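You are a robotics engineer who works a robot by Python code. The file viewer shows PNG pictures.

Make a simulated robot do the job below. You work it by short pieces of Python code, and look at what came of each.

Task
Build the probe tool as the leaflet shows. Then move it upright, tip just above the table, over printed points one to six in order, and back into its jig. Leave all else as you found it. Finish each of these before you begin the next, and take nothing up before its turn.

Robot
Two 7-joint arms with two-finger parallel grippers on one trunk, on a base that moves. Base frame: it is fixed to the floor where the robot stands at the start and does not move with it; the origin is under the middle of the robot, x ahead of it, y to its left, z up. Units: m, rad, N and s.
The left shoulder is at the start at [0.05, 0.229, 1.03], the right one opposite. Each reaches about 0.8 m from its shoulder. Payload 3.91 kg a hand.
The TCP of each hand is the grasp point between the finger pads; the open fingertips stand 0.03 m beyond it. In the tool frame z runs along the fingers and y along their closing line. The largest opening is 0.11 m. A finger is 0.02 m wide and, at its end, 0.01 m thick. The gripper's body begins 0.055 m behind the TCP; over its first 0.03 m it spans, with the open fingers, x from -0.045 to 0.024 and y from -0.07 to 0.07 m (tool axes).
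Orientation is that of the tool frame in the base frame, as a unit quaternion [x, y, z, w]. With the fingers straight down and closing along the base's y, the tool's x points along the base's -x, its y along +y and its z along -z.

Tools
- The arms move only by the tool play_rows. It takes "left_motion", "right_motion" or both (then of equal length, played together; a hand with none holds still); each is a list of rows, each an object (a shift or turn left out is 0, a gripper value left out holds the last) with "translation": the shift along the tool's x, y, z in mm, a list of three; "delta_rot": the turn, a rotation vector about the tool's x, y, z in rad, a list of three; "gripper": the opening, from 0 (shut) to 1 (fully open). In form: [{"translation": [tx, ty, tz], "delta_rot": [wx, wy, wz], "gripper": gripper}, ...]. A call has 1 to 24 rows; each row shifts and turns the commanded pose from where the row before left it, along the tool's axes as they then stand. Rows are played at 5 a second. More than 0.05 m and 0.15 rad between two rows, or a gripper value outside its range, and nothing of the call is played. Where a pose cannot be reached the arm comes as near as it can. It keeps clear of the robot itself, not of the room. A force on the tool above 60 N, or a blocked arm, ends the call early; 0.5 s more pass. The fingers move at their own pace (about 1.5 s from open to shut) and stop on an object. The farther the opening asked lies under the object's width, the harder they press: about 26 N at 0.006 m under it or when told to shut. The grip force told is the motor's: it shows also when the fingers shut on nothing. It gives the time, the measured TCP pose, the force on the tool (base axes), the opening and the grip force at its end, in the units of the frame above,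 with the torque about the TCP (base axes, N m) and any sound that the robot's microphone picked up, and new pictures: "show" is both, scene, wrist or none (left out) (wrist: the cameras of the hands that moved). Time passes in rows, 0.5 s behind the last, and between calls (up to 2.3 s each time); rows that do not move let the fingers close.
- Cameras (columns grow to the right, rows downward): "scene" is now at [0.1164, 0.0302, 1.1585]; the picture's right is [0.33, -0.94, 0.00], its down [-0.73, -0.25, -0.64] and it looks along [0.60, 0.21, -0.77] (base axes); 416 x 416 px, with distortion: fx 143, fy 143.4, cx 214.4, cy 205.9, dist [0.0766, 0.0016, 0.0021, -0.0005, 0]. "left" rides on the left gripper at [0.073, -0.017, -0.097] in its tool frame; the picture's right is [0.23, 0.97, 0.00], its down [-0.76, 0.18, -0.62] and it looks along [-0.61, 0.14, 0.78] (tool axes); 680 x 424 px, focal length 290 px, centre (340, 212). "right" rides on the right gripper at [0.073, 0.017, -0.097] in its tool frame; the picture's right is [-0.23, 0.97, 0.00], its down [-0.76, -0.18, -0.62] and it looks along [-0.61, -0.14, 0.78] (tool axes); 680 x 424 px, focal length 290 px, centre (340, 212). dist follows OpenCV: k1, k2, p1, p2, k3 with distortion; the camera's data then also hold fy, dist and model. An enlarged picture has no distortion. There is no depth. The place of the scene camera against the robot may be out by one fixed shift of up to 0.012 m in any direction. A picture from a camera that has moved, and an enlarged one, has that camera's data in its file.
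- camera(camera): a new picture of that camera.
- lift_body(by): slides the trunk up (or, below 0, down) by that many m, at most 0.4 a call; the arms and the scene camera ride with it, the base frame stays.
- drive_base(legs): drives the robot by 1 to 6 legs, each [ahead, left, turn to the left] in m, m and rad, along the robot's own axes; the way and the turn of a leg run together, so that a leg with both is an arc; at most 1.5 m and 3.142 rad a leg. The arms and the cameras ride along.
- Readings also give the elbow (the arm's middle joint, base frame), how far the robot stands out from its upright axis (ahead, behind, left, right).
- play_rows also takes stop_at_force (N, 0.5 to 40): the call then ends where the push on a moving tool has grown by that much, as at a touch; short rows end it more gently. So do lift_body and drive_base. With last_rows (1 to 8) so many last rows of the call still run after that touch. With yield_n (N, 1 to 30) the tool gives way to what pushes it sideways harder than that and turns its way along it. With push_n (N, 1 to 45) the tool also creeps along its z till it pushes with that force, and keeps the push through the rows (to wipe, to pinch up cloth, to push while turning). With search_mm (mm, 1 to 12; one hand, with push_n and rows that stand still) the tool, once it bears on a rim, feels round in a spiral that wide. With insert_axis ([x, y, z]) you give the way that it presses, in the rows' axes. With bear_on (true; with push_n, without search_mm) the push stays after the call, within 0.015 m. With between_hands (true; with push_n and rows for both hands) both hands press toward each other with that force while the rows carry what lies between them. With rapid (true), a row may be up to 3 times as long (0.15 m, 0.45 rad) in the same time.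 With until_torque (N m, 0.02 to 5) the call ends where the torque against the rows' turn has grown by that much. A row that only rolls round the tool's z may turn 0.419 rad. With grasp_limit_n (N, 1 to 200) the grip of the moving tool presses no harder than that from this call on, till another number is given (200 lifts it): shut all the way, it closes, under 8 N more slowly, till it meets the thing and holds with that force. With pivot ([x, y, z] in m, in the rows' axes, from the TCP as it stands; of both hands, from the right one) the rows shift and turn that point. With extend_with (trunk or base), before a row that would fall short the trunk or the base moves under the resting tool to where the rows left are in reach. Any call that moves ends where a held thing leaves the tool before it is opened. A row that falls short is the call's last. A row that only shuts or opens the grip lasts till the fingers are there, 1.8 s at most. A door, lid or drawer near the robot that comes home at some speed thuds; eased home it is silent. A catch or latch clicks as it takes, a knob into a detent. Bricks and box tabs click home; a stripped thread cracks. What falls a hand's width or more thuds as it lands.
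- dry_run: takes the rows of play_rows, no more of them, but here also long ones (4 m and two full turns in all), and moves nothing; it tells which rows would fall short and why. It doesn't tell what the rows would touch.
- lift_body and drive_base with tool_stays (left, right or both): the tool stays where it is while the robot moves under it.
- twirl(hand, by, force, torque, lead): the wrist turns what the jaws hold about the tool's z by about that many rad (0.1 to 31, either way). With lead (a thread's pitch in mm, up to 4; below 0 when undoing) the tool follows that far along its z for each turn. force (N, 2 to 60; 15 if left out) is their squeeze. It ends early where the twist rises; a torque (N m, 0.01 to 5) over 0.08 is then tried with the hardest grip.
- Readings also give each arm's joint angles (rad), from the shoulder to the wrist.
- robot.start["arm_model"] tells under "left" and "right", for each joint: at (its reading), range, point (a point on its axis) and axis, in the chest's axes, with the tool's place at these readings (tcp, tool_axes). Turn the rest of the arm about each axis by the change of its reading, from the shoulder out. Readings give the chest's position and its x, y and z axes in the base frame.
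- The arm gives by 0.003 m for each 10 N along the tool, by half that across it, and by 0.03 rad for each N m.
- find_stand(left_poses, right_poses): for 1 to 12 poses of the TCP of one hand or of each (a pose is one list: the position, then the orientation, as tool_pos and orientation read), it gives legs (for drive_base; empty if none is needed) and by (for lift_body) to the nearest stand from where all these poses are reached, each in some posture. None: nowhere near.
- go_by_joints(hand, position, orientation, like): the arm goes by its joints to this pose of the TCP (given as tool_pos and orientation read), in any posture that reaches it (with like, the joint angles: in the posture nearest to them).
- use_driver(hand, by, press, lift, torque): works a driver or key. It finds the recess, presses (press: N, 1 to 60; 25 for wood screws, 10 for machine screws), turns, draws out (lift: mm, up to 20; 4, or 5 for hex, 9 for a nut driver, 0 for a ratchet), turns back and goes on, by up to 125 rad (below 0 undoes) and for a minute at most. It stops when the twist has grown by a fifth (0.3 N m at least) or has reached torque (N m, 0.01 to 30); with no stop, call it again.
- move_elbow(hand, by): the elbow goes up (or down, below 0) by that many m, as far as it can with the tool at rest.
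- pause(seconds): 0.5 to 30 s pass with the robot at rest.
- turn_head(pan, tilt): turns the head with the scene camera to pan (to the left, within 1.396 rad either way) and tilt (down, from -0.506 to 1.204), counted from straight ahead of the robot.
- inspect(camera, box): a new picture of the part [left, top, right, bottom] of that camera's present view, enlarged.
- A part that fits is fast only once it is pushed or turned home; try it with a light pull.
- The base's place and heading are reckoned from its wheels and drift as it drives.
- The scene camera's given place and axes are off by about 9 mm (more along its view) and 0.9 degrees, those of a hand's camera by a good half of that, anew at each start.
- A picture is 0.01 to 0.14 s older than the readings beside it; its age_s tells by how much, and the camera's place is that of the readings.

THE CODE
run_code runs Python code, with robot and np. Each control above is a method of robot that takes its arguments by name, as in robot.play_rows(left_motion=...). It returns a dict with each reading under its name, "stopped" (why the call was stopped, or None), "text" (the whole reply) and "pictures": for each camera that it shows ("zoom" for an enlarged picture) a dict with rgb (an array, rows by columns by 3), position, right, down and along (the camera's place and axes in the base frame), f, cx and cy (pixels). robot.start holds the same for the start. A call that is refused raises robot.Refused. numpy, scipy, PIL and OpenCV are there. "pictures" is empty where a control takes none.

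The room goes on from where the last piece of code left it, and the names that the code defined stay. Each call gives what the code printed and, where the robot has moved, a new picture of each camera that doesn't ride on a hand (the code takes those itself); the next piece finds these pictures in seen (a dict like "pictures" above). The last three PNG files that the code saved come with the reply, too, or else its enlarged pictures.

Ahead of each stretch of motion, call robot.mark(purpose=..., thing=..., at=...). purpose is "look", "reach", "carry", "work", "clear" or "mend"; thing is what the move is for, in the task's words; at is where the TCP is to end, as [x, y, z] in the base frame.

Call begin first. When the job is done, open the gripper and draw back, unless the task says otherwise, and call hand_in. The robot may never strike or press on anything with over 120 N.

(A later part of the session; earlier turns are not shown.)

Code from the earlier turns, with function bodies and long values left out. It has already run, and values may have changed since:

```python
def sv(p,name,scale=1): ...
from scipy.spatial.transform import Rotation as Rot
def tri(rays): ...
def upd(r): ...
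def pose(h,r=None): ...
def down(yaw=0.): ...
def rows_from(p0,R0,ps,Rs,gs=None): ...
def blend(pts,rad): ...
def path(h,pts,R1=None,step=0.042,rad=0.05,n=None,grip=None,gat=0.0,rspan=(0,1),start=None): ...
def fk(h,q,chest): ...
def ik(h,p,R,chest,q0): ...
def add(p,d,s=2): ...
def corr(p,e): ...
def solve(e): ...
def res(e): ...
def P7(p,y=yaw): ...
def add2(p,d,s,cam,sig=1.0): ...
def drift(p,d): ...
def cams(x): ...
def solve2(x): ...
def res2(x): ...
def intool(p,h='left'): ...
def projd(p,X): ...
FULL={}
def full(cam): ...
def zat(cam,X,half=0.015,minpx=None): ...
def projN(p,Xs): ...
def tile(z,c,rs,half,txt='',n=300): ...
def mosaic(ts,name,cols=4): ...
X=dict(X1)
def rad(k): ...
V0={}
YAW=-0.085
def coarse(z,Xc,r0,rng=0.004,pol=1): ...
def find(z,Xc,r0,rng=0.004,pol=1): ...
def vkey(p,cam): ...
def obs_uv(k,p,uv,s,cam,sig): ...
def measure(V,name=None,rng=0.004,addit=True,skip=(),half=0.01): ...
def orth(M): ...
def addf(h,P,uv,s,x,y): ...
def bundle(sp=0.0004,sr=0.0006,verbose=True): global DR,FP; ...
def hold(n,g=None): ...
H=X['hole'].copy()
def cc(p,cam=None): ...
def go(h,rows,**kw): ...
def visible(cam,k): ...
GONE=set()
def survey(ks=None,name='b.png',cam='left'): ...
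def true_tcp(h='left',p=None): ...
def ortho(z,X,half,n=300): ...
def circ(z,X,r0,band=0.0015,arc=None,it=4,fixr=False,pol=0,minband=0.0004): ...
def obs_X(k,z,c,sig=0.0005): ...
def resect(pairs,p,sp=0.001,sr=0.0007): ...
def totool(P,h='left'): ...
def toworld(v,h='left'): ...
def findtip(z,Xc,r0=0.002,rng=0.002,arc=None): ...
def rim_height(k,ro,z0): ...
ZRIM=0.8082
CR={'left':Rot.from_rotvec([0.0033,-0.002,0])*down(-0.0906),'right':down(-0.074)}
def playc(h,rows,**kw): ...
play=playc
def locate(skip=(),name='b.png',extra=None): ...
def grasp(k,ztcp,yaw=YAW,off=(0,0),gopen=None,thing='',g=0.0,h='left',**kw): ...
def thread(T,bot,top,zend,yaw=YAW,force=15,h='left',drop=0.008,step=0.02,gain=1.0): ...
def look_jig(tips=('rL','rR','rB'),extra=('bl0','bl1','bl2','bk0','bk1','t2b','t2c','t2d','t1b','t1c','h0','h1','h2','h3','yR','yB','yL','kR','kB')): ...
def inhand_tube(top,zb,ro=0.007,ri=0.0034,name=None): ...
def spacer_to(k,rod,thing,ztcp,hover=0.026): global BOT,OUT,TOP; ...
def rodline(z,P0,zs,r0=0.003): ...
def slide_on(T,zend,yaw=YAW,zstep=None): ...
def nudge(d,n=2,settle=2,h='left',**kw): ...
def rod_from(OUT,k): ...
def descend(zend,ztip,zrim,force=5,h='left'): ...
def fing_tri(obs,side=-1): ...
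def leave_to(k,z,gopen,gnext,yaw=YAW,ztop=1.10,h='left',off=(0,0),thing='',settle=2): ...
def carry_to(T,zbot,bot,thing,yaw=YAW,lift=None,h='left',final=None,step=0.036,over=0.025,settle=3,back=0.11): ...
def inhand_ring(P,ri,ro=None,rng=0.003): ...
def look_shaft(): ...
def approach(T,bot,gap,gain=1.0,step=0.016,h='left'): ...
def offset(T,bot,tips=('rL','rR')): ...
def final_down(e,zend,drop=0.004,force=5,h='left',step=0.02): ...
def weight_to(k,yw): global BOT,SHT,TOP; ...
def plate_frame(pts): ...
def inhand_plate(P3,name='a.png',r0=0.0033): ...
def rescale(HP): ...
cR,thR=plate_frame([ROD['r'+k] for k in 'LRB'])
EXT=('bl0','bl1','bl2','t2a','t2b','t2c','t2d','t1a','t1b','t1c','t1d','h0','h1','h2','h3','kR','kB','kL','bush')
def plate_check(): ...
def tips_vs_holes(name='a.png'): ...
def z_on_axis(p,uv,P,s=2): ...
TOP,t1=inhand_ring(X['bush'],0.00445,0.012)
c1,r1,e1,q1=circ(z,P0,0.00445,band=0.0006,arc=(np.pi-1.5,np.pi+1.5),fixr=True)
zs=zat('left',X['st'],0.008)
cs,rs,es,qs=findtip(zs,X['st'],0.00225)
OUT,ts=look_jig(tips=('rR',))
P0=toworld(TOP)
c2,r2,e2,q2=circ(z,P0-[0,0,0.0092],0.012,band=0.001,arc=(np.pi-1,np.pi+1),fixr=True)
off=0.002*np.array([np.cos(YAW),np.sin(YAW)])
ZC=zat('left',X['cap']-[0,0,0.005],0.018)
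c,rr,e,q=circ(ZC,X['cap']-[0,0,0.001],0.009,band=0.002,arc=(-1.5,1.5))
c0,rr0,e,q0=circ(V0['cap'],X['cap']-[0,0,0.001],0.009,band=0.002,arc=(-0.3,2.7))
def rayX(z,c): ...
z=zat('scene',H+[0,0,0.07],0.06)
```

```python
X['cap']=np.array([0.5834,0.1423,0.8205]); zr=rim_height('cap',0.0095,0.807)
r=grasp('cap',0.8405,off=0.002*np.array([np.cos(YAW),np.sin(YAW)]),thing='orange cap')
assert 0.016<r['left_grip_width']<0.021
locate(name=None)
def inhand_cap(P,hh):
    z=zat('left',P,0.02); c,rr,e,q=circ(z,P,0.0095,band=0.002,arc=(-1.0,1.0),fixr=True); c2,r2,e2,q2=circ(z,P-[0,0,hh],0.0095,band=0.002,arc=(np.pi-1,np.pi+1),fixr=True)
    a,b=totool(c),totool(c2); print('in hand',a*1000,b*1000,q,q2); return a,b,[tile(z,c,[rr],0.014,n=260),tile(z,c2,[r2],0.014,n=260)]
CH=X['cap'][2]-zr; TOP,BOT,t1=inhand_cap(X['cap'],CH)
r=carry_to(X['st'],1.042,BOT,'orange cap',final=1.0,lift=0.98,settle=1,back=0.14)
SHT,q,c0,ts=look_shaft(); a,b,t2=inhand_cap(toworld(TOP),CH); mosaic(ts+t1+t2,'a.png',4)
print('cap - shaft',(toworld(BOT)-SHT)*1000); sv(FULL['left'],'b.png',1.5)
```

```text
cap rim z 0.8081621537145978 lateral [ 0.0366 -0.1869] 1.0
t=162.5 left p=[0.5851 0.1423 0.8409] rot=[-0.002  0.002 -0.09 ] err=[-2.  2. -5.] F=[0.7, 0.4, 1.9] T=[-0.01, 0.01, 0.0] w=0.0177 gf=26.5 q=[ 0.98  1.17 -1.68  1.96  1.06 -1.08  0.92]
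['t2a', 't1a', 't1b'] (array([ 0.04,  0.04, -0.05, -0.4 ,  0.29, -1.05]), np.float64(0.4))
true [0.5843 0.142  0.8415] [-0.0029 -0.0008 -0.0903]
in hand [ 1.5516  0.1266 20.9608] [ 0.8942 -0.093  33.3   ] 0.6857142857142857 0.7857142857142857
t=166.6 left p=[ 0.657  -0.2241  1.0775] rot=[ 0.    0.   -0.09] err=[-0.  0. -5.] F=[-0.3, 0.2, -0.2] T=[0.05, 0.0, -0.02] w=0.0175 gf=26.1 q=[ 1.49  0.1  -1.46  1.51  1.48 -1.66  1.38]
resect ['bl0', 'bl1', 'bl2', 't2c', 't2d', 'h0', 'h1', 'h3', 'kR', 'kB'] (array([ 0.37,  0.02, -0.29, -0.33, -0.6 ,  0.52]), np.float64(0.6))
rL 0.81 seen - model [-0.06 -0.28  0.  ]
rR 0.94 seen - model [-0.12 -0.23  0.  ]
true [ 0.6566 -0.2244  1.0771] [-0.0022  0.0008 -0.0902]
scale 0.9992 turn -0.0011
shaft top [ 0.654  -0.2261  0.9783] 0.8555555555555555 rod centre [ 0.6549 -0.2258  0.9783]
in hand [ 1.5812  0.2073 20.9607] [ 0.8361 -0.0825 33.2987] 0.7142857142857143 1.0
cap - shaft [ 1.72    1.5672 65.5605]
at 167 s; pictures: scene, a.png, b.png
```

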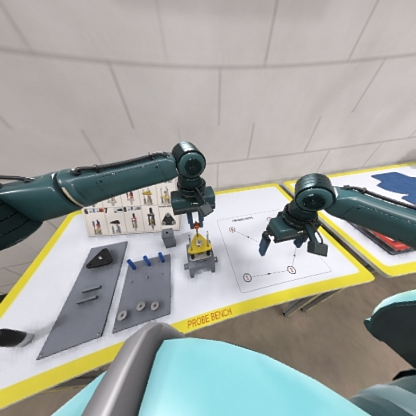

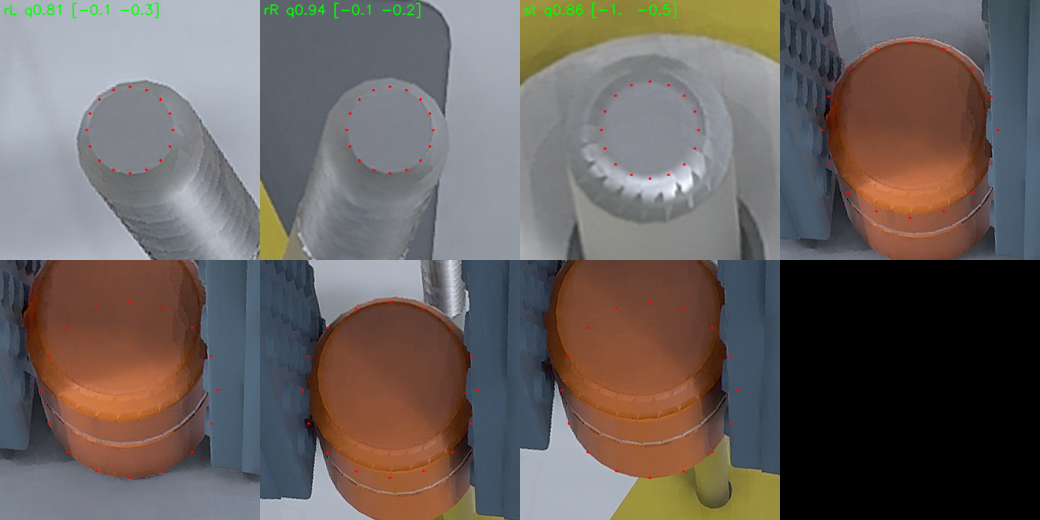

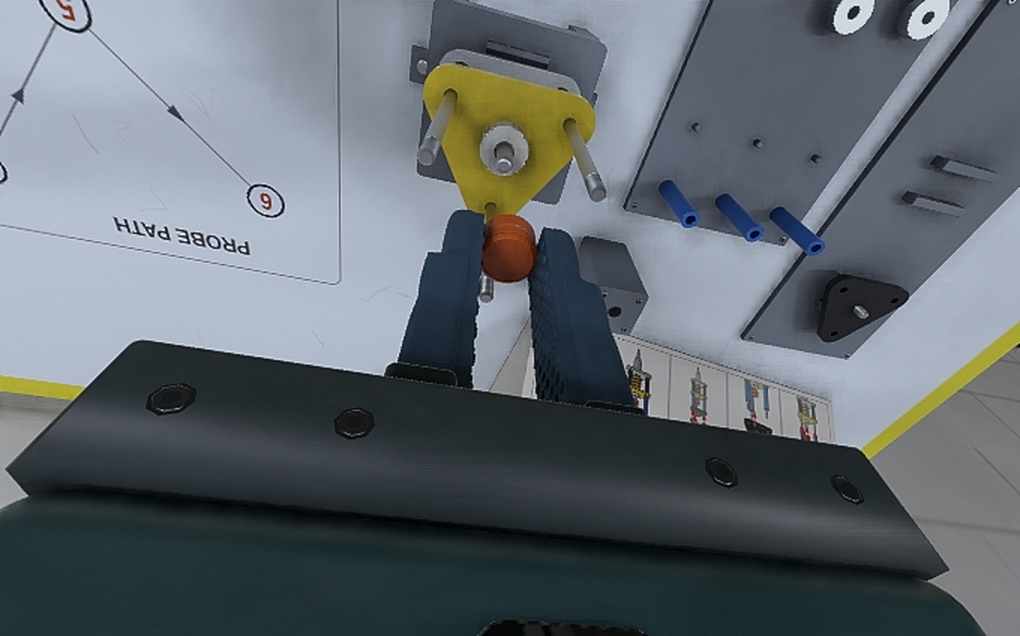

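```python
BOT=np.array([0.0009,-0.0001,0.034]); T=np.array([0.6548,-0.2259,0.976])
r=approach(T,BOT,0.005,gain=0.5,step=0.012); e,OUT,ts=offset(T,BOT)
assert np.linalg.norm(e[:2])<0.003
r=final_down(e*0.6,0.992,drop=0.003,force=6,step=0.006)
OUT,ts=look_jig(tips=('rL','rR')); a,b,t2=inhand_cap(toworld(TOP),CH); print('cap bottom',toworld(BOT))
full('scene');z=zat('scene',[cR[0],cR[1],0.97],0.03); sv(z,'c.png',2); sv(FULL['left'],'b.png',1.5)
```

```text
correction [ -0.45  -0.69 -62.14]
t=168.3 left p=[ 0.6559 -0.2254  1.0139] rot=[ 0.     0.002 -0.09 ] err=[ 0.  2. -5.] F=[0.5, -0.3, 0.3] T=[0.04, 0.04, 0.01] w=0.0175 gf=26.1 q=[ 1.4   0.1  -1.55  1.49  1.41 -1.56  1.38]
resect ['bl0', 'bl1', 'bl2', 't2c', 't2d', 'h0', 'h1', 'kR', 'kB'] (array([ 0.56, -0.17, -0.61,  0.19,  0.67,  1.06]), np.float64(1.0))
rL 0.91 seen - model [ 0.14 -0.56  0.  ]
rR 0.96 seen - model [ 0.13 -0.39  0.  ]
true [ 0.6561 -0.2265  1.0137] [-0.0017  0.0036 -0.0894]
offset mm [ 0.24 -0.72  3.68]
t=170.3 left p=[ 0.6551 -0.2253  1.0029] rot=[-0.002  0.    -0.09 ] err=[-2.  0. -5.] F=[-0.4, -0.4, 3.2] T=[-0.01, 0.06, 0.01] w=0.0175 gf=26.2 q=[ 1.39  0.1  -1.56  1.48  1.39 -1.55  1.37]
  heard: snap
  stopped in row 7 (left hand): the force on the tool changed by as much as was asked; the commanded pose now lies on the row's line, as far along as the tool got
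resect ['bl0', 'bl1', 'bl2', 't2c', 't2d', 'h0', 'h1', 'kR', 'kB'] (array([ 0.6 , -0.18, -0.16,  0.24, -0.53,  0.35]), np.float64(1.1))
rL 0.92 seen - model [ 0.16 -0.17  0.  ]
rR 0.98 seen - model [ 0.07 -0.36  0.  ]
true [ 0.6552 -0.2259  1.0035] [-0.0036  0.0018 -0.0912]
in hand [ 1.6014  0.1666 20.9608] [ 0.8628 -0.0941 33.2985] 0.6714285714285714 0.9857142857142858
cap bottom [ 0.6542 -0.226   0.9695]
at 170 s; pictures: scene, c.png, b.png
```

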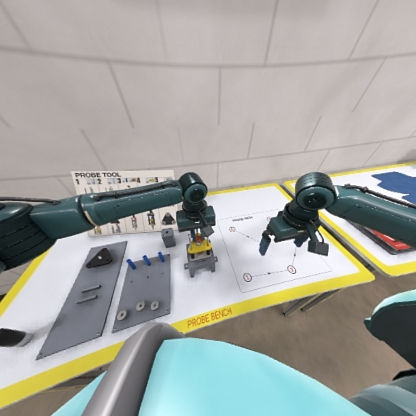

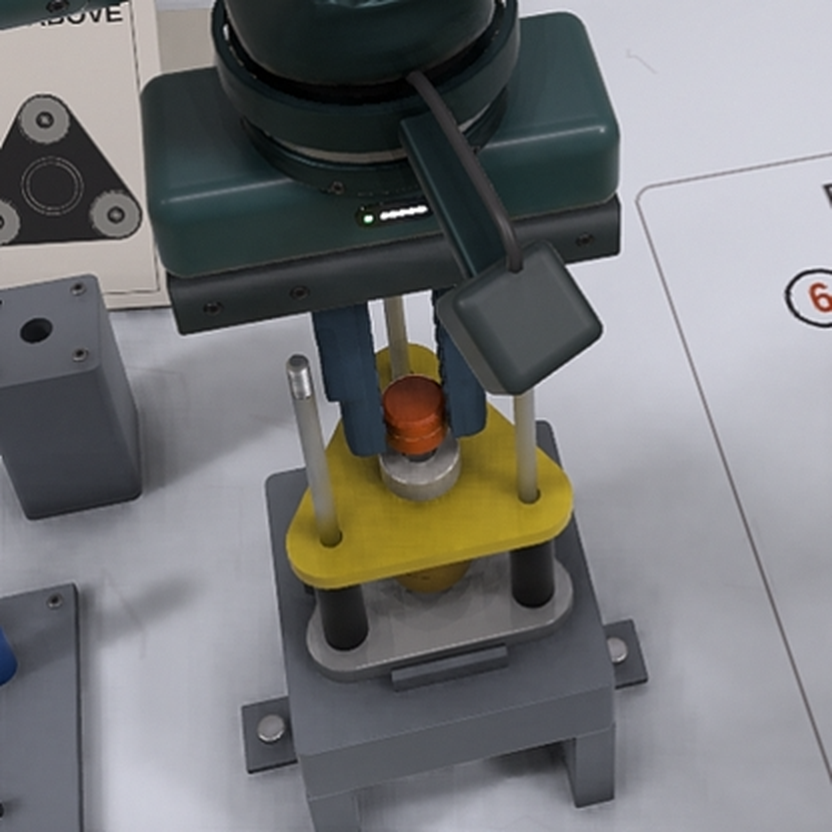

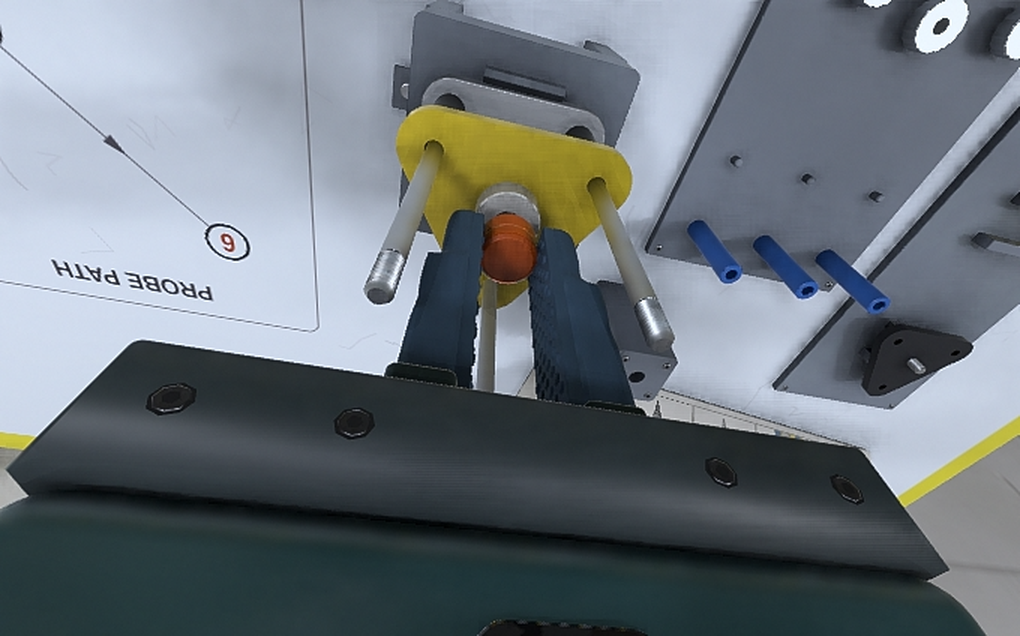

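```python
r=leave_to('bl2',0.928,0.24,0.28,thing='orange cap')
locate(name=None)
full('scene');z=zat('scene',H+[0,0,0.07],0.06); sv(z,'c.png',2)
def look_jig(tips=('rL','rR','rB'),extra=EXT):
    full('left'); V={k:zat('left',X[k],0.011) for k in extra if k not in GONE and visible('left',k)}
    m=measure(V,None,rng=0.003,addit=False); good={k:v for k,v in m.items() if v[2]>0.85 and abs(v[1]-rad(k))<0.0004}
    print('resect',list(good),resect([(X[k],v[0],0.0008) for k,v in good.items()],FULL['left']) if good else None)
    ts=[];out={}
    for k in tips:
        if not visible('left',k): continue
        z=zat('left',X[k],0.008); c,rr,e,q=findtip(z,X[k],0.002,rng=0.0015); out[k]=(c,q)
        ts.append(tile(z,c,[rr],0.006,f'{k} q{q:.2f} {((c-X[k])[:2]*1000).round(1)}',n=260)); print(k,round(q,2),'seen - model',((c-X[k])*1000).round(2))
    t,R=true_tcp(); print('true',t,(R*down().inv()).as_rotvec())
    return out,ts
def blue_to(k,rod,hover=0.026):
    global TOP,BOT,OUT,T
    r=grasp(k,0.8885,thing='blue spacer')
    assert 0.011<r['left_grip_width']<0.0145
    GONE.add(k); locate(name=None); TOP,BOT,t1=inhand_tube(X[k],ZRIM)
    r=carry_to(X[rod],X[rod][2]+hover,BOT,'blue spacer',final=1.029,settle=1,lift=1.0,back=0.12)
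    OUT,ts=look_jig(); TOP,BOT,t2=inhand_tube(toworld(TOP),toworld(BOT)[2]); mosaic(ts+t2,'a.png',5)
    T=rod_from(OUT,rod); print('target',T,'bottom - rod',(toworld(BOT)-T)*1000)
blue_to('bl2','rB')
```

```text
t=173.9 left p=[ 0.7119 -0.0755  0.9282] rot=[-0.002 -0.004 -0.088] err=[-2. -4. -3.] F=[-1.1, -0.9, 0.5] T=[0.01, 0.0, 0.0] w=0.0304 gf=0.1 q=[ 1.25  0.48 -1.58  1.55  1.29 -1.41  1.07]
['bl0', 'bl1', 'bl2', 't2c', 'kL', 'kR'] (array([ 0.03, -0.05, -0.1 ,  0.4 ,  0.09,  0.1 ]), np.float64(0.2))
true [ 0.7113 -0.0755  0.9276] [-0.0048 -0.0011 -0.09  ]
t=175.6 left p=[ 0.7134 -0.0739  0.8897] rot=[-0.006  0.    -0.09 ] err=[-6.  0. -5.] F=[0.2, 1.1, 0.3] T=[-0.01, 0.03, 0.02] w=0.0132 gf=25.8 q=[ 1.18  0.46 -1.6   1.47  1.24 -1.34  1.04]
['bl0', 'bl1', 't2c', 'kL', 'kR'] (array([ 0.14, -0.08, -0.23, -0.85,  0.94, -0.48]), np.float64(0.5))
true [ 0.7133 -0.074   0.8885] [-0.0051  0.0017 -0.0907]
in hand top [ 0.9783 -0.0168 17.4473] bottom [ 0.8898 -0.4162 80.3276] 0.8111111111111111 1.0
t=179.0 left p=[ 0.6876 -0.2274  1.1397] rot=[-0.006  0.    -0.09 ] err=[-6.  0. -5.] F=[-0.3, 0.7, 0.5] T=[0.0, -0.02, 0.01] w=0.0131 gf=25.9 q=[ 1.65  0.06 -1.44  1.34  1.62 -1.71  1.27]
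resect ['bl0', 'bl1', 't2c', 't2d', 't1c', 'h0', 'h1', 'h2', 'h3', 'kR', 'kB', 'kL'] (array([-0.19,  0.08, -0.25,  0.34, -0.63, -0.77]), np.float64(0.7))
rL 0.97 seen - model [-0.28 -0.49  0.  ]
rR 0.9 seen - model [-0.3  -0.45  0.  ]
rB 0.8 seen - model [-0.34 -0.44  0.  ]
true [ 0.6879 -0.2282  1.1404] [-0.0058 -0.0002 -0.0903]
in hand top [ 0.9471 -0.0524 17.4475] bottom [ 0.8686 -0.3835 80.3274] 1.0 1.0
scale 0.9992 turn 0.0001
target [ 0.6887 -0.2287  1.0336] bottom - rod [-1.7406 -0.337  26.4842]
at 179 s; pictures: scene, c.png, a.png
```

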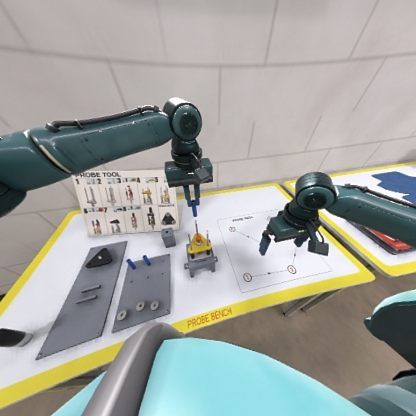

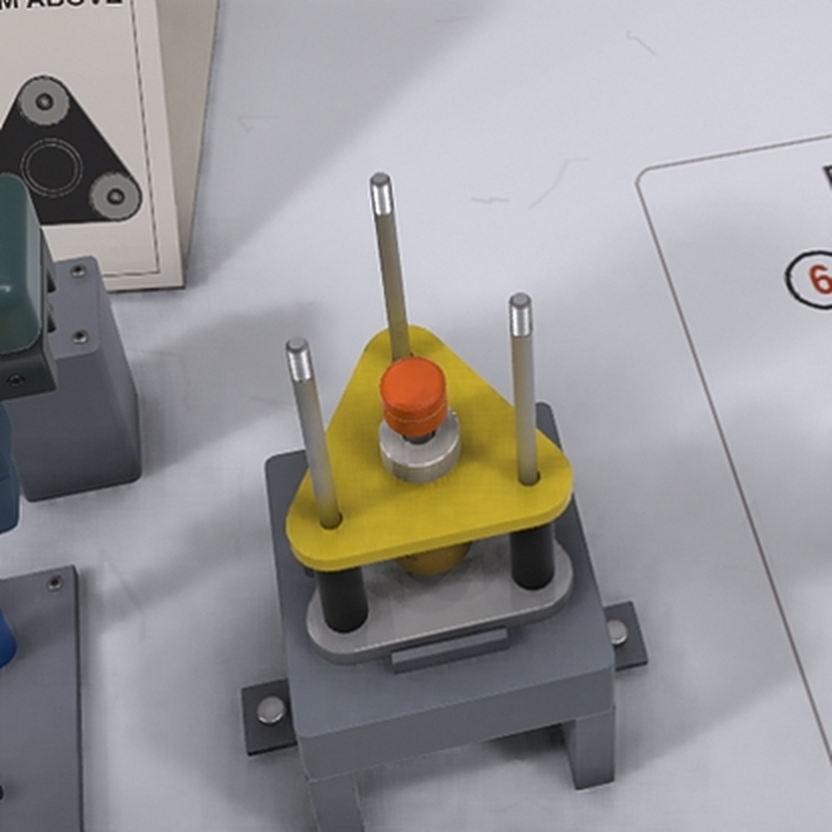

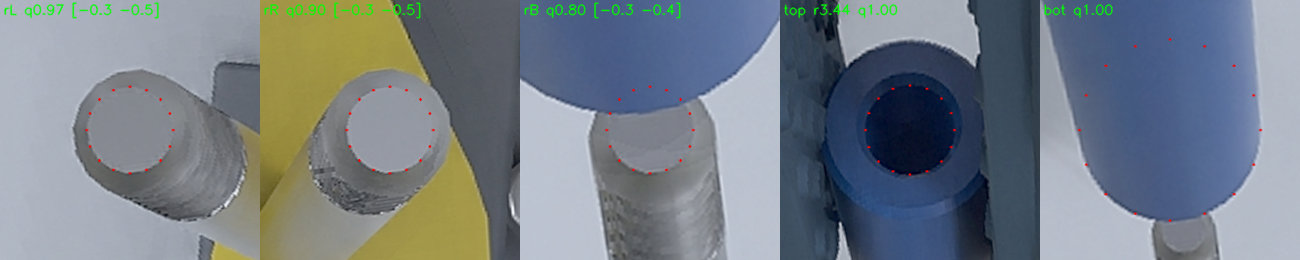

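```python
def approach(T,bot,gap,gain=0.5,step=0.012,h='left',rot=(0,0,0)):
    t0,Rt=true_tcp(h); c=t0+Rt.apply(bot); d=np.array([(T[0]-c[0])*gain,(T[1]-c[1])*gain,T[2]+gap-c[2]])
    dR=Rot.from_rotvec(rot); v=Rt.apply(bot); d=d+v-dR.apply(v); print('correction',(d*1000).round(2))
    rows=path(h,[t0+d*[1,1,0.35],t0+d],dR*CR[h],step=step,rad=0.004,start=(t0,CR[h]),rspan=(0,0.5))+hold(1)
    return play(h,rows)
def seat_tube(rod,others,rot=(0,0,0)):
    global OUT
    r=approach(T,BOT,0.004,rot=rot,step=0.008); OUT,ts=look_jig(tips=others); T2=rod_from(OUT,rod); e=toworld(BOT)-T2
    print('offset',(e*1000).round(2),'lean',((toworld(TOP)-toworld(BOT))[:2]*1000).round(2)); assert np.linalg.norm(e[:2])<0.003
    zseat=0.9485+BOT[2]+0.0008
    r=final_down(e*0.6,zseat-0.003,drop=0.003); z1=pose('left')[0][2]
    if z1>zseat+0.004:
        print('caught with the rim',round((T2[2]-z1+BOT[2])*1000,1),'mm on')
        if z1-BOT[2]<T2[2]-0.006: r=play('left',hold(6),push_n=8,search_mm=1.5)
    print('above seat by',round((pose('left')[0][2]-zseat)*1000,1)); full('left'); sv(FULL['left'],'b.png',1.5); return r
r=seat_tube('rB',('rL','rR'),rot=(0.004,0,0))
```

```text
correction [  0.87  -0.15 -22.48]
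t=180.3 left p=[ 0.6919 -0.2272  1.1183] rot=[ 0.006  0.    -0.092] err=[ 2. -0. -7.] F=[-0.1, 0.8, -0.8] T=[-0.01, 0.0, -0.04] w=0.0131 gf=25.5 q=[ 1.61  0.06 -1.47  1.35  1.58 -1.69  1.27]
resect ['bl0', 'bl1', 't2c', 't2d', 'h0', 'h1', 'h2', 'h3', 'kR', 'kB', 'kL'] (array([ 0.52, -0.01, -0.76, -0.04,  0.57,  0.17]), np.float64(0.6))
rL 0.93 seen - model [-0.22 -0.52  0.  ]
rR 0.96 seen - model [-0.19 -0.51  0.  ]
true [ 0.6902 -0.228   1.119 ] [ 0.0029 -0.0032 -0.0898]
scale 0.9998 turn 0.0005
offset [0.81 0.66 5.16] lean [-0.26  0.16]
t=182.4 left p=[ 0.6904 -0.2277  1.1014] rot=[ 0.006  0.    -0.092] err=[ 2. -0. -7.] F=[0.7, 0.9, 0.6] T=[0.0, 0.0, 0.01] w=0.0131 gf=26.4 q=[ 1.58  0.06 -1.48  1.35  1.56 -1.66  1.27]
  stopped in row 6 (left hand): the force on the tool changed by as much as was asked; the commanded pose now lies on the row's line, as far along as the tool got
caught with the rim 12.5 mm on
t=203.5 left p=[ 0.6902 -0.2271  1.029 ] rot=[-0.004 -0.006 -0.1  ] err=[ -8.  -6. -15.] F=[0.9, -0.9, 6.9] T=[-0.07, -0.08, 0.01] w=0.0131 gf=26.0 q=[ 1.42  0.07 -1.5   1.36  1.41 -1.59  1.25]
  the left tool went since the first touch: [-0.0004, 0.0003, -0.0002]
above seat by -0.6
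at 203 s; pictures: scene, b.png
```

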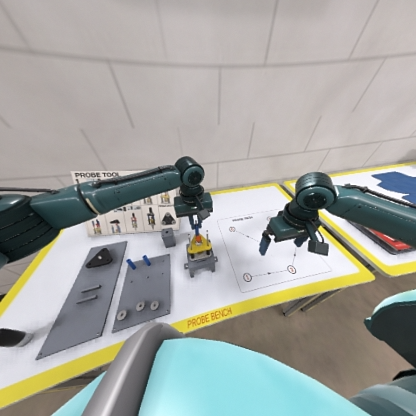

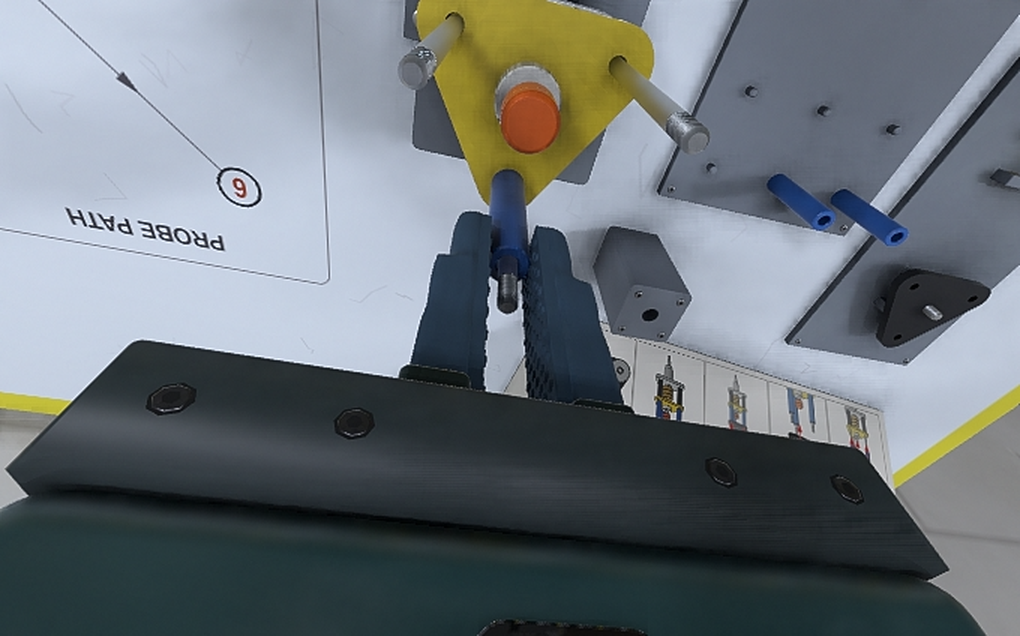

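```python
r=leave_to('bl1',0.928,0.19,0.28,thing='blue spacer',ztop=1.095)
locate(name=None)
full('scene');z=zat('scene',H+[0,0,0.07],0.06); sv(z,'c.png',2)
```

```text
t=206.6 left p=[ 0.7158 -0.0193  0.9246] rot=[ 0.004  0.    -0.088] err=[ 4. -0. -3.] F=[0.4, -0.8, -0.3] T=[0.02, 0.02, -0.02] w=0.0309 gf=0.0 q=[ 1.22  0.63 -1.54  1.6   1.27 -1.4   0.98]
['bl0', 'bl1', 't2c', 'kL', 'kR'] (array([-0.24,  0.26,  0.28, -0.36, -0.34, -0.27]), np.float64(0.6))
true [ 0.7148 -0.0193  0.9237] [-0.0016 -0.0022 -0.087 ]
at 207 s; pictures: scene, c.png
```

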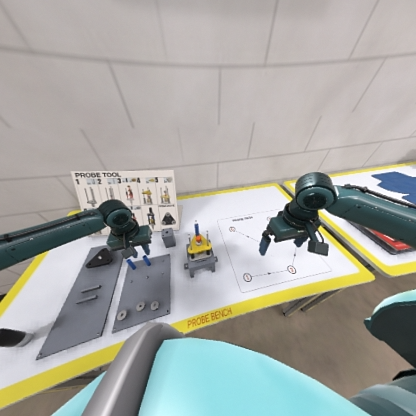

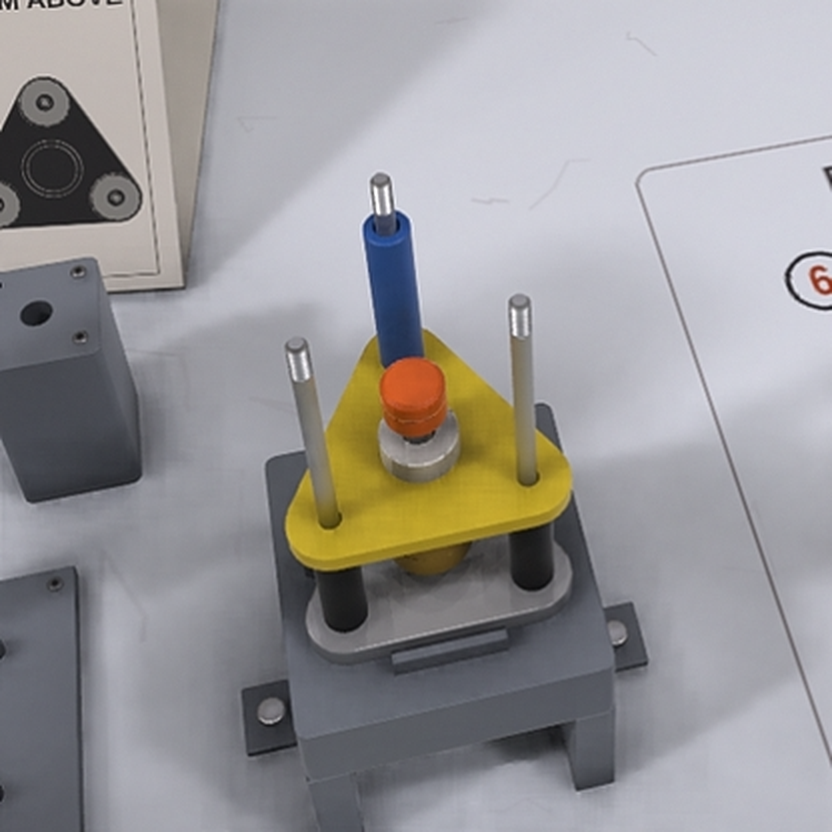

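```python
def update_rods(OUT):
    new={k:rod_from(OUT,k) for k in('rL','rR','rB')}
    for k in new: X[k]=new[k]
def seat_tube(rod,others):
    global OUT
    t0,Rt=true_tcp(); c=t0+Rt.apply(BOT); T=X[rod]; d=np.array([(T[0]-c[0])*0.5,(T[1]-c[1])*0.5,T[2]+0.003-c[2]]); print('correction',(d*1000).round(2))
    zseat=0.9485+BOT[2]+0.0008
    r=play('left',path('left',[t0+d*[1,1,0.35],t0+d],CR['left'],step=0.008,rad=0.004,start=(t0,CR['left']))+hold(1))
    def err():
        OUT,ts=look_jig(tips=others); T2=rod_from(OUT,rod) if any(v[1]>0.75 for v in OUT.values()) else X[rod]
        a,b,_=inhand_tube(toworld(TOP),toworld(BOT)[2]); e=toworld(b)-T2; print('offset',(e*1000).round(2),'lean',((toworld(a)-toworld(b))[:2]*1000).round(2)); return e
    e=err(); assert np.linalg.norm(e[:2])<0.003
    r=final_down(e*0.55,zseat-0.002,drop=0.002); z1=pose('left')[0][2]
    if z1>zseat+0.004:
        print('caught with the rim',round((T[2]-z1+BOT[2])*1000,1),'mm on')
        e=err()
        if z1-BOT[2]<T[2]-0.006 and np.linalg.norm(e[:2])<0.0012: r=final_down(e*0.6,zseat-0.002,drop=0.0,force=7)
    print('above seat by',round((pose('left')[0][2]-zseat)*1000,1)); full('left'); sv(FULL['left'],'b.png',1.5); return r
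blue_to('bl1','rR'); assert OUT['rR'][1]>0.75 and OUT['rL'][1]>0.75
update_rods(OUT); r=seat_tube('rR',('rL',))
```

```text
t=208.1 left p=[ 0.7167 -0.0212  0.8899] rot=[ 0.004  0.    -0.088] err=[ 4. -0. -3.] F=[-0.7, -0.3, 0.9] T=[0.0, 0.0, 0.0] w=0.0127 gf=25.6 q=[ 1.16  0.59 -1.56  1.53  1.23 -1.35  0.96]
['bl0', 't2c', 'kL', 'kR'] (array([ 0.17,  0.03,  0.23,  0.15,  0.17, -0.44]), np.float64(0.4))
true [ 0.7171 -0.0207  0.8903] [-0.0008 -0.0004 -0.0872]
in hand top [ 0.0688 -0.1229 19.1974] bottom [ 0.016   0.7642 82.0779] 0.8888888888888888 1.0
t=211.5 left p=[ 0.636  -0.2552  1.1407] rot=[ 0.004  0.    -0.086] err=[ 4. -0. -1.] F=[-0.4, 1.0, -0.5] T=[0.02, -0.04, 0.0] w=0.0126 gf=25.4 q=[ 1.64  0.   -1.43  1.46  1.62 -1.72  1.45]
resect ['bl0', 't2c', 't2d', 't1b', 'h0', 'h1', 'h2', 'h3', 'kR'] (array([-0.06, -0.17,  0.4 , -0.49, -0.61,  0.29]), np.float64(1.0))
rL 0.88 seen - model [0.31 0.01 0.  ]
rR 0.91 seen - model [-0.02  0.18  0.  ]
rB 0.61 seen - model [ 0.68 -1.39  0.  ]
true [ 0.6357 -0.2546  1.1407] [-0.0019  0.0006 -0.0869]
in hand top [ 0.093  -0.1559 19.1975] bottom [ 0.0432  0.6354 82.0782] 0.9555555555555556 1.0
scale 0.9977 turn -0.0059
target [ 0.6359 -0.2535  1.0336] bottom - rod [-0.2612 -0.5928 25.087 ]
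scale 0.9977 turn -0.0059
scale 0.9977 turn -0.0059
scale 0.9977 turn -0.0059
correction [  0.13   0.3  -22.09]
t=212.8 left p=[ 0.6354 -0.2533  1.1175] rot=[ 0.004  0.    -0.088] err=[ 4. -0. -3.] F=[-0.8, 0.0, -0.1] T=[0.0, 0.0, 0.01] w=0.0126 gf=25.7 q=[ 1.6   0.01 -1.46  1.48  1.58 -1.68  1.45]
resect ['bl0', 't2a', 't2c', 't2d', 't1b', 'h0', 'h1', 'h2', 'h3', 'kR', 'kL'] (array([-0.13, -0.52,  0.8 ,  0.15, -0.17, -0.37]), np.float64(1.3))
rL 0.84 seen - model [-0.52 -0.5   0.  ]
true [ 0.6353 -0.2543  1.1174] [-0.0005 -0.0007 -0.0875]
in hand top [ 0.058  -0.1385 19.1975] bottom [ 0.0358  0.6501 82.0782] 0.9888888888888889 0.8142857142857143
offset [0.04 0.25 1.74] lean [-0.13 -0.75]
t=214.8 left p=[ 0.6367 -0.252   1.1026] rot=[ 0.004  0.    -0.086] err=[ 4. -0. -1.] F=[-0.5, -0.4, 0.2] T=[0.0, -0.01, -0.04] w=0.0126 gf=25.9 q=[ 1.57  0.01 -1.48  1.48  1.56 -1.67  1.45]
  stopped in row 6 (left hand): the force on the tool changed by as much as was asked; the commanded pose now lies on the row's line, as far along as the tool got
caught with the rim 13.0 mm on
resect ['bl0', 't2a', 't2c', 't1b', 'h0', 'h1', 'h2', 'h3', 'kR', 'kL'] (array([-0.28, -0.69,  0.86, -0.12, -0.48, -0.32]), np.float64(1.4))
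rL 0.88 seen - model [-0.09 -0.72  0.  ]
true [ 0.6369 -0.2538  1.1024] [-0.0001  0.0008 -0.0863]
in hand top [ 0.0627 -0.1229 19.1974] bottom [ 0.2239  0.3621 82.0784] 0.9222222222222223 0.9142857142857143
offset [  0.87   0.77 -13.21] lean [ 0.17 -0.49]
t=218.7 left p=[ 0.6361 -0.2538  1.0311] rot=[ 0.004  0.    -0.088] err=[ 4. -0. -3.] F=[0.9, 1.6, 1.9] T=[0.03, 0.0, -0.01] w=0.0126 gf=26.4 q=[ 1.44  0.01 -1.56  1.47  1.44 -1.57  1.45]
above seat by -0.3
at 219 s; pictures: scene, a.png, b.png
```

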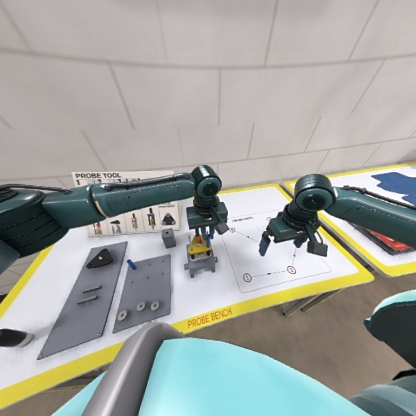

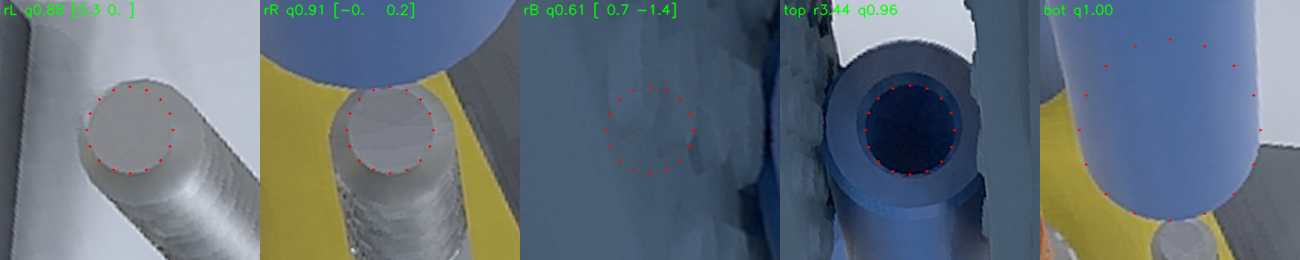

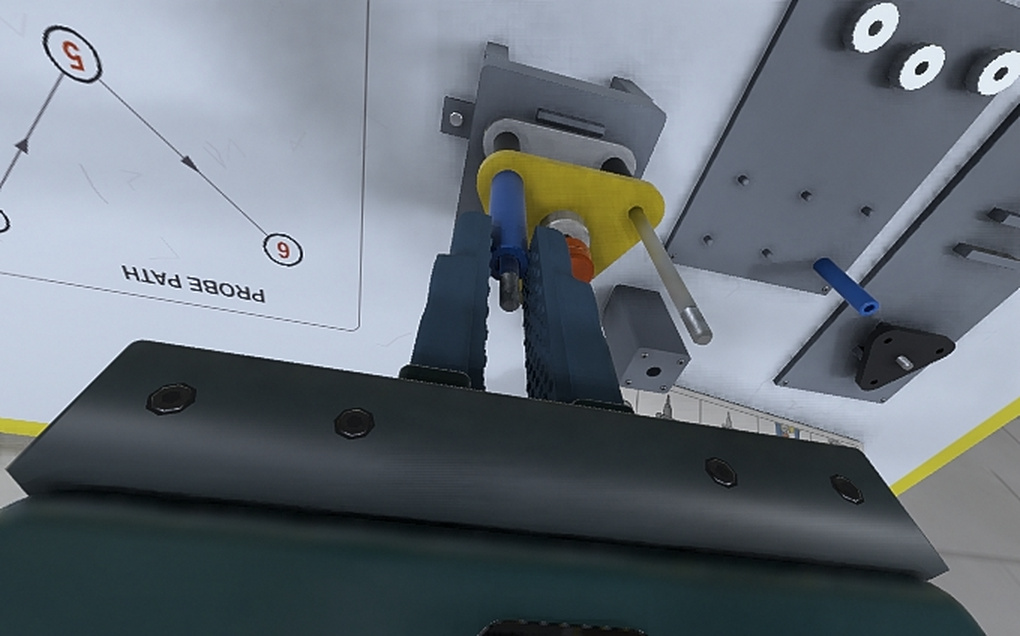

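```python
r=leave_to('bl0',0.928,0.19,0.28,thing='blue spacer',ztop=1.095)
locate(name=None)
full('scene');z=zat('scene',H+[0,0,0.07],0.06); sv(z,'c.png',2)
blue_to('bl0','rL'); assert OUT['rR'][1]>0.7 and OUT['rL'][1]>0.75
update_rods(OUT); r=seat_tube('rL',('rR','rB'))
```

```text
t=222.5 left p=[0.7219 0.0357 0.928 ] rot=[ 0.002 -0.002 -0.086] err=[ 2. -2. -1.] F=[0.4, 0.0, -0.3] T=[0.02, -0.02, -0.03] w=0.0308 gf=0.0 q=[ 1.26  0.76 -1.6   1.62  1.33 -1.34  0.88]
['bl0', 't2c', 't2d', 'kL', 'kR'] (array([ 0.02, -0.06, -0.25,  0.2 ,  0.05,  0.48]), np.float64(1.2))
true [0.7219 0.0347 0.9271] [-0.0028 -0.0009 -0.0859]
t=224.2 left p=[0.7225 0.036  0.8898] rot=[ 0.002 -0.002 -0.086] err=[ 2. -2. -1.] F=[-0.6, -0.4, 0.5] T=[0.01, 0.0, -0.01] w=0.0129 gf=26.5 q=[ 1.2   0.72 -1.62  1.55  1.28 -1.27  0.87]
['t2c', 'kL', 'kR'] (array([ 0.28, -0.13, -0.33,  0.84, -0.07,  0.96]), np.float64(0.5))
true [0.7214 0.0353 0.8889] [-0.004  -0.0011 -0.0865]
in hand top [-0.2784 -0.1412 17.779 ] bottom [-0.2601  0.0352 80.6876] 0.8777777777777778 1.0
t=227.7 left p=[ 0.6409 -0.195   1.1401] rot=[ 0.002 -0.002 -0.086] err=[ 2. -2. -1.] F=[-0.4, -0.6, 0.3] T=[0.0, 0.0, -0.01] w=0.0129 gf=25.8 q=[ 1.63  0.19 -1.43  1.64  1.64 -1.71  1.44]
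resect ['t2c', 't2d', 'h0', 'kR', 'kB', 'kL'] (array([-0.12,  0.03, -0.28, -0.07, -0.54, -0.77]), np.float64(0.7))
rL 0.97 seen - model [-0.42 -0.67  0.  ]
rR 0.83 seen - model [ 0.02 -0.7   0.  ]
rB 0.86 seen - model [-0.19 -0.31  0.  ]
true [ 0.6409 -0.1965  1.1404] [-0.0035 -0.0008 -0.0852]
in hand top [-0.2949 -0.0986 17.7788] bottom [-0.2389 -0.0287 80.6878] 1.0 0.9857142857142858
scale 0.9999 turn 0.0074
target [ 0.6403 -0.1953  1.0336] bottom - rod [ 0.8218 -1.5368 26.1807]
scale 0.9999 turn 0.0074
scale 0.9999 turn 0.0074
scale 0.9999 turn 0.0074
correction [ -0.41   0.77 -23.18]
t=229.0 left p=[ 0.6397 -0.1938  1.1173] rot=[ 0.002 -0.002 -0.086] err=[ 2. -2. -1.] F=[0.0, 0.9, 0.7] T=[0.01, 0.03, 0.0] w=0.0129 gf=26.2 q=[ 1.59  0.2  -1.46  1.66  1.6  -1.68  1.45]
resect ['t2c', 't2d', 't1b', 't1c', 'kR', 'kL'] (array([-0.01, -0.07,  0.13,  0.02, -0.16, -0.35]), np.float64(0.8))
rR 0.7 seen - model [-0.44  0.48  0.  ]
rB 0.83 seen - model [-0.49  0.47  0.  ]
true [ 0.6395 -0.1941  1.1176] [-0.0045 -0.0021 -0.0865]
in hand top [-0.2626 -0.1103 17.7788] bottom [-0.23   -0.0319 80.6878] 0.9111111111111111 0.8857142857142857
offset [0.03 0.29 3.39] lean [-0.1   0.21]
t=234.0 left p=[ 0.6408 -0.1947  1.0287] rot=[ 0.002 -0.002 -0.086] err=[ 2. -2. -1.] F=[0.2, 0.1, -0.3] T=[0.01, -0.02, -0.01] w=0.0129 gf=26.1 q=[ 1.46  0.21 -1.59  1.66  1.46 -1.54  1.44]
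  stopped in row 10 (left hand): the force on the tool changed by as much as was asked; the commanded pose now lies on the row's line, as far along as the tool got
above seat by -1.3
at 234 s; pictures: scene, c.png, a.png, b.png
```

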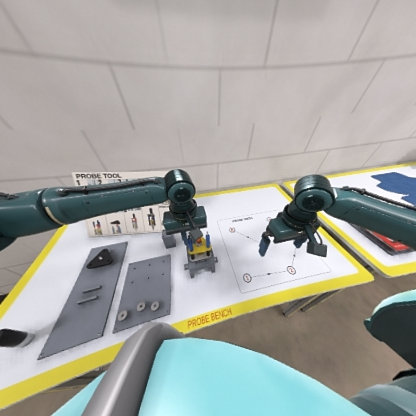

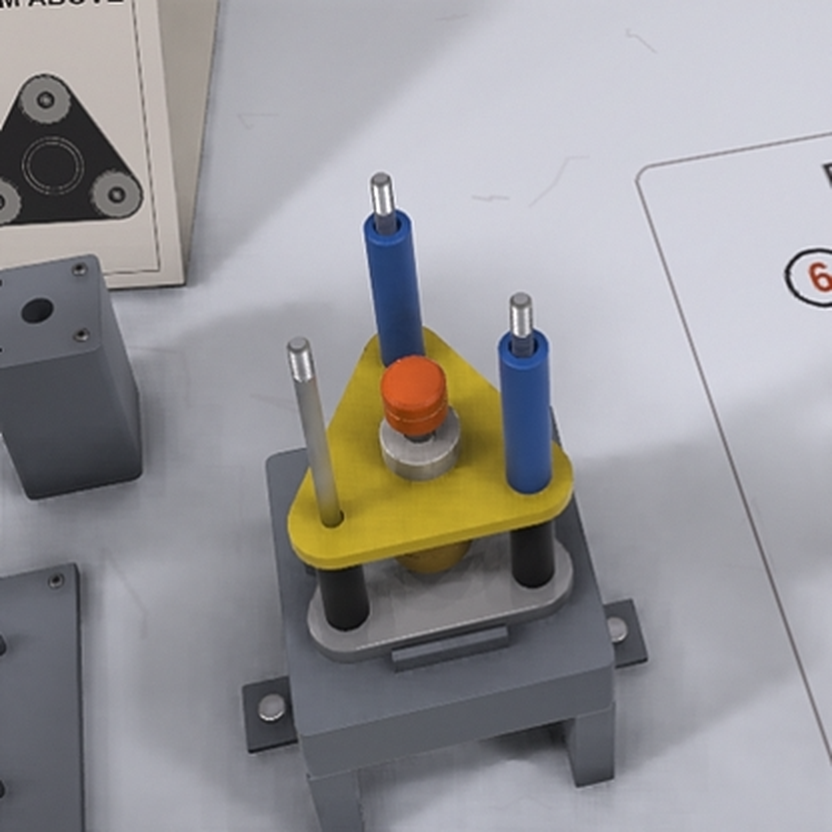

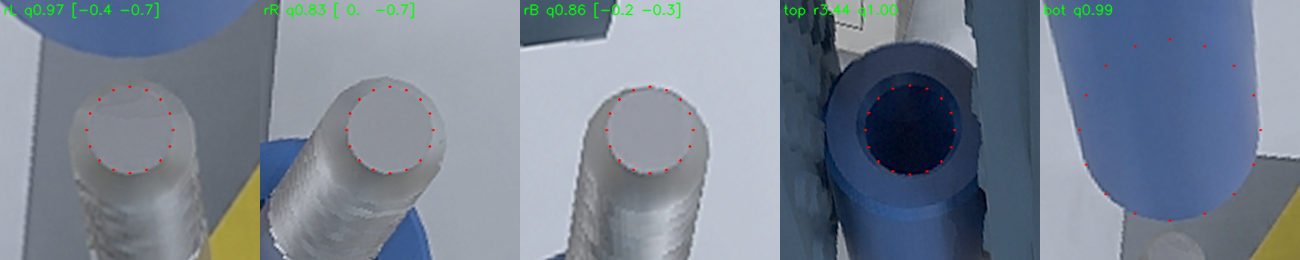

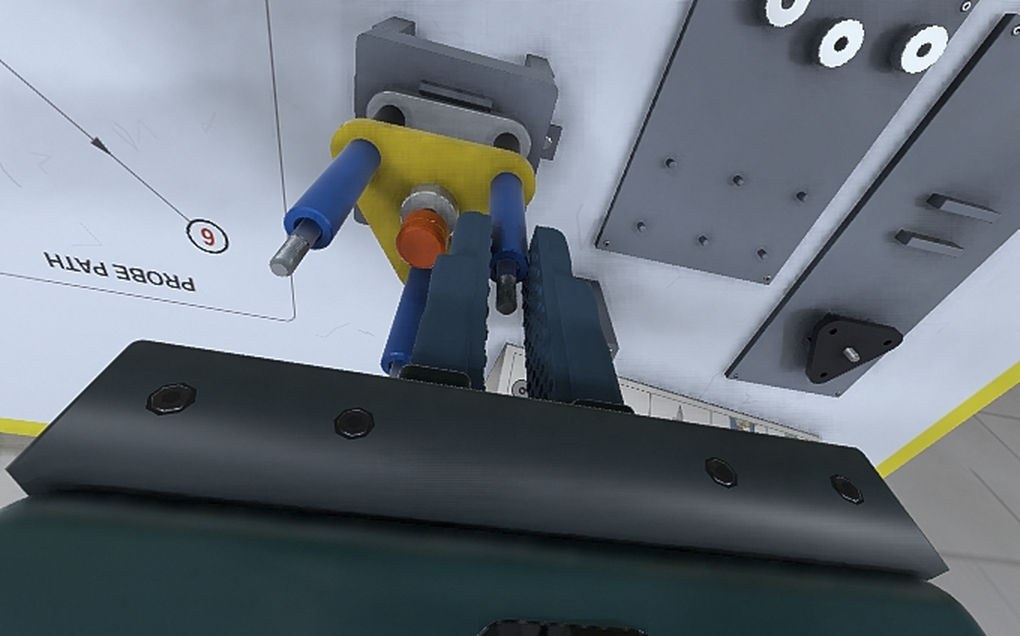

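```python
cK,thK=plate_frame([X['k'+k] for k in 'LRB']); uL=np.array([np.cos(thK+2*np.pi/3),np.sin(thK+2*np.pi/3),0])
X['kG']=cK+0.0085*uL; YP=thK+np.pi/6
r=leave_to('kG',0.897,0.19,0.86,yaw=YP,thing='blue spacer',ztop=1.095)
locate(name='b.png'); sv(FULL['left'],'a.png',1.5)
full('scene');z=zat('scene',H+[0,0,0.07],0.06); sv(z,'c.png',2); ZR=z
```

```text
t=238.2 left p=[0.7948 0.1625 0.8977] rot=[ 0.     -0.002   0.4376] err=[ 0. -2.  0.] F=[0.5, 0.1, -0.4] T=[0.02, 0.03, 0.02] w=0.0937 gf=0.2 q=[ 1.23  0.79 -1.58  1.16  1.45 -1.24  0.91]
['t1c', 't1d', 'kL', 'kR', 'kB'] (array([ 0.1 ,  0.18,  0.49, -0.5 ,  0.39, -0.05]), np.float64(1.2))
true [0.7941 0.1628 0.8975] [ 0.0014 -0.0001  0.4386]
at 238 s; pictures: scene, b.png, a.png, c.png
```

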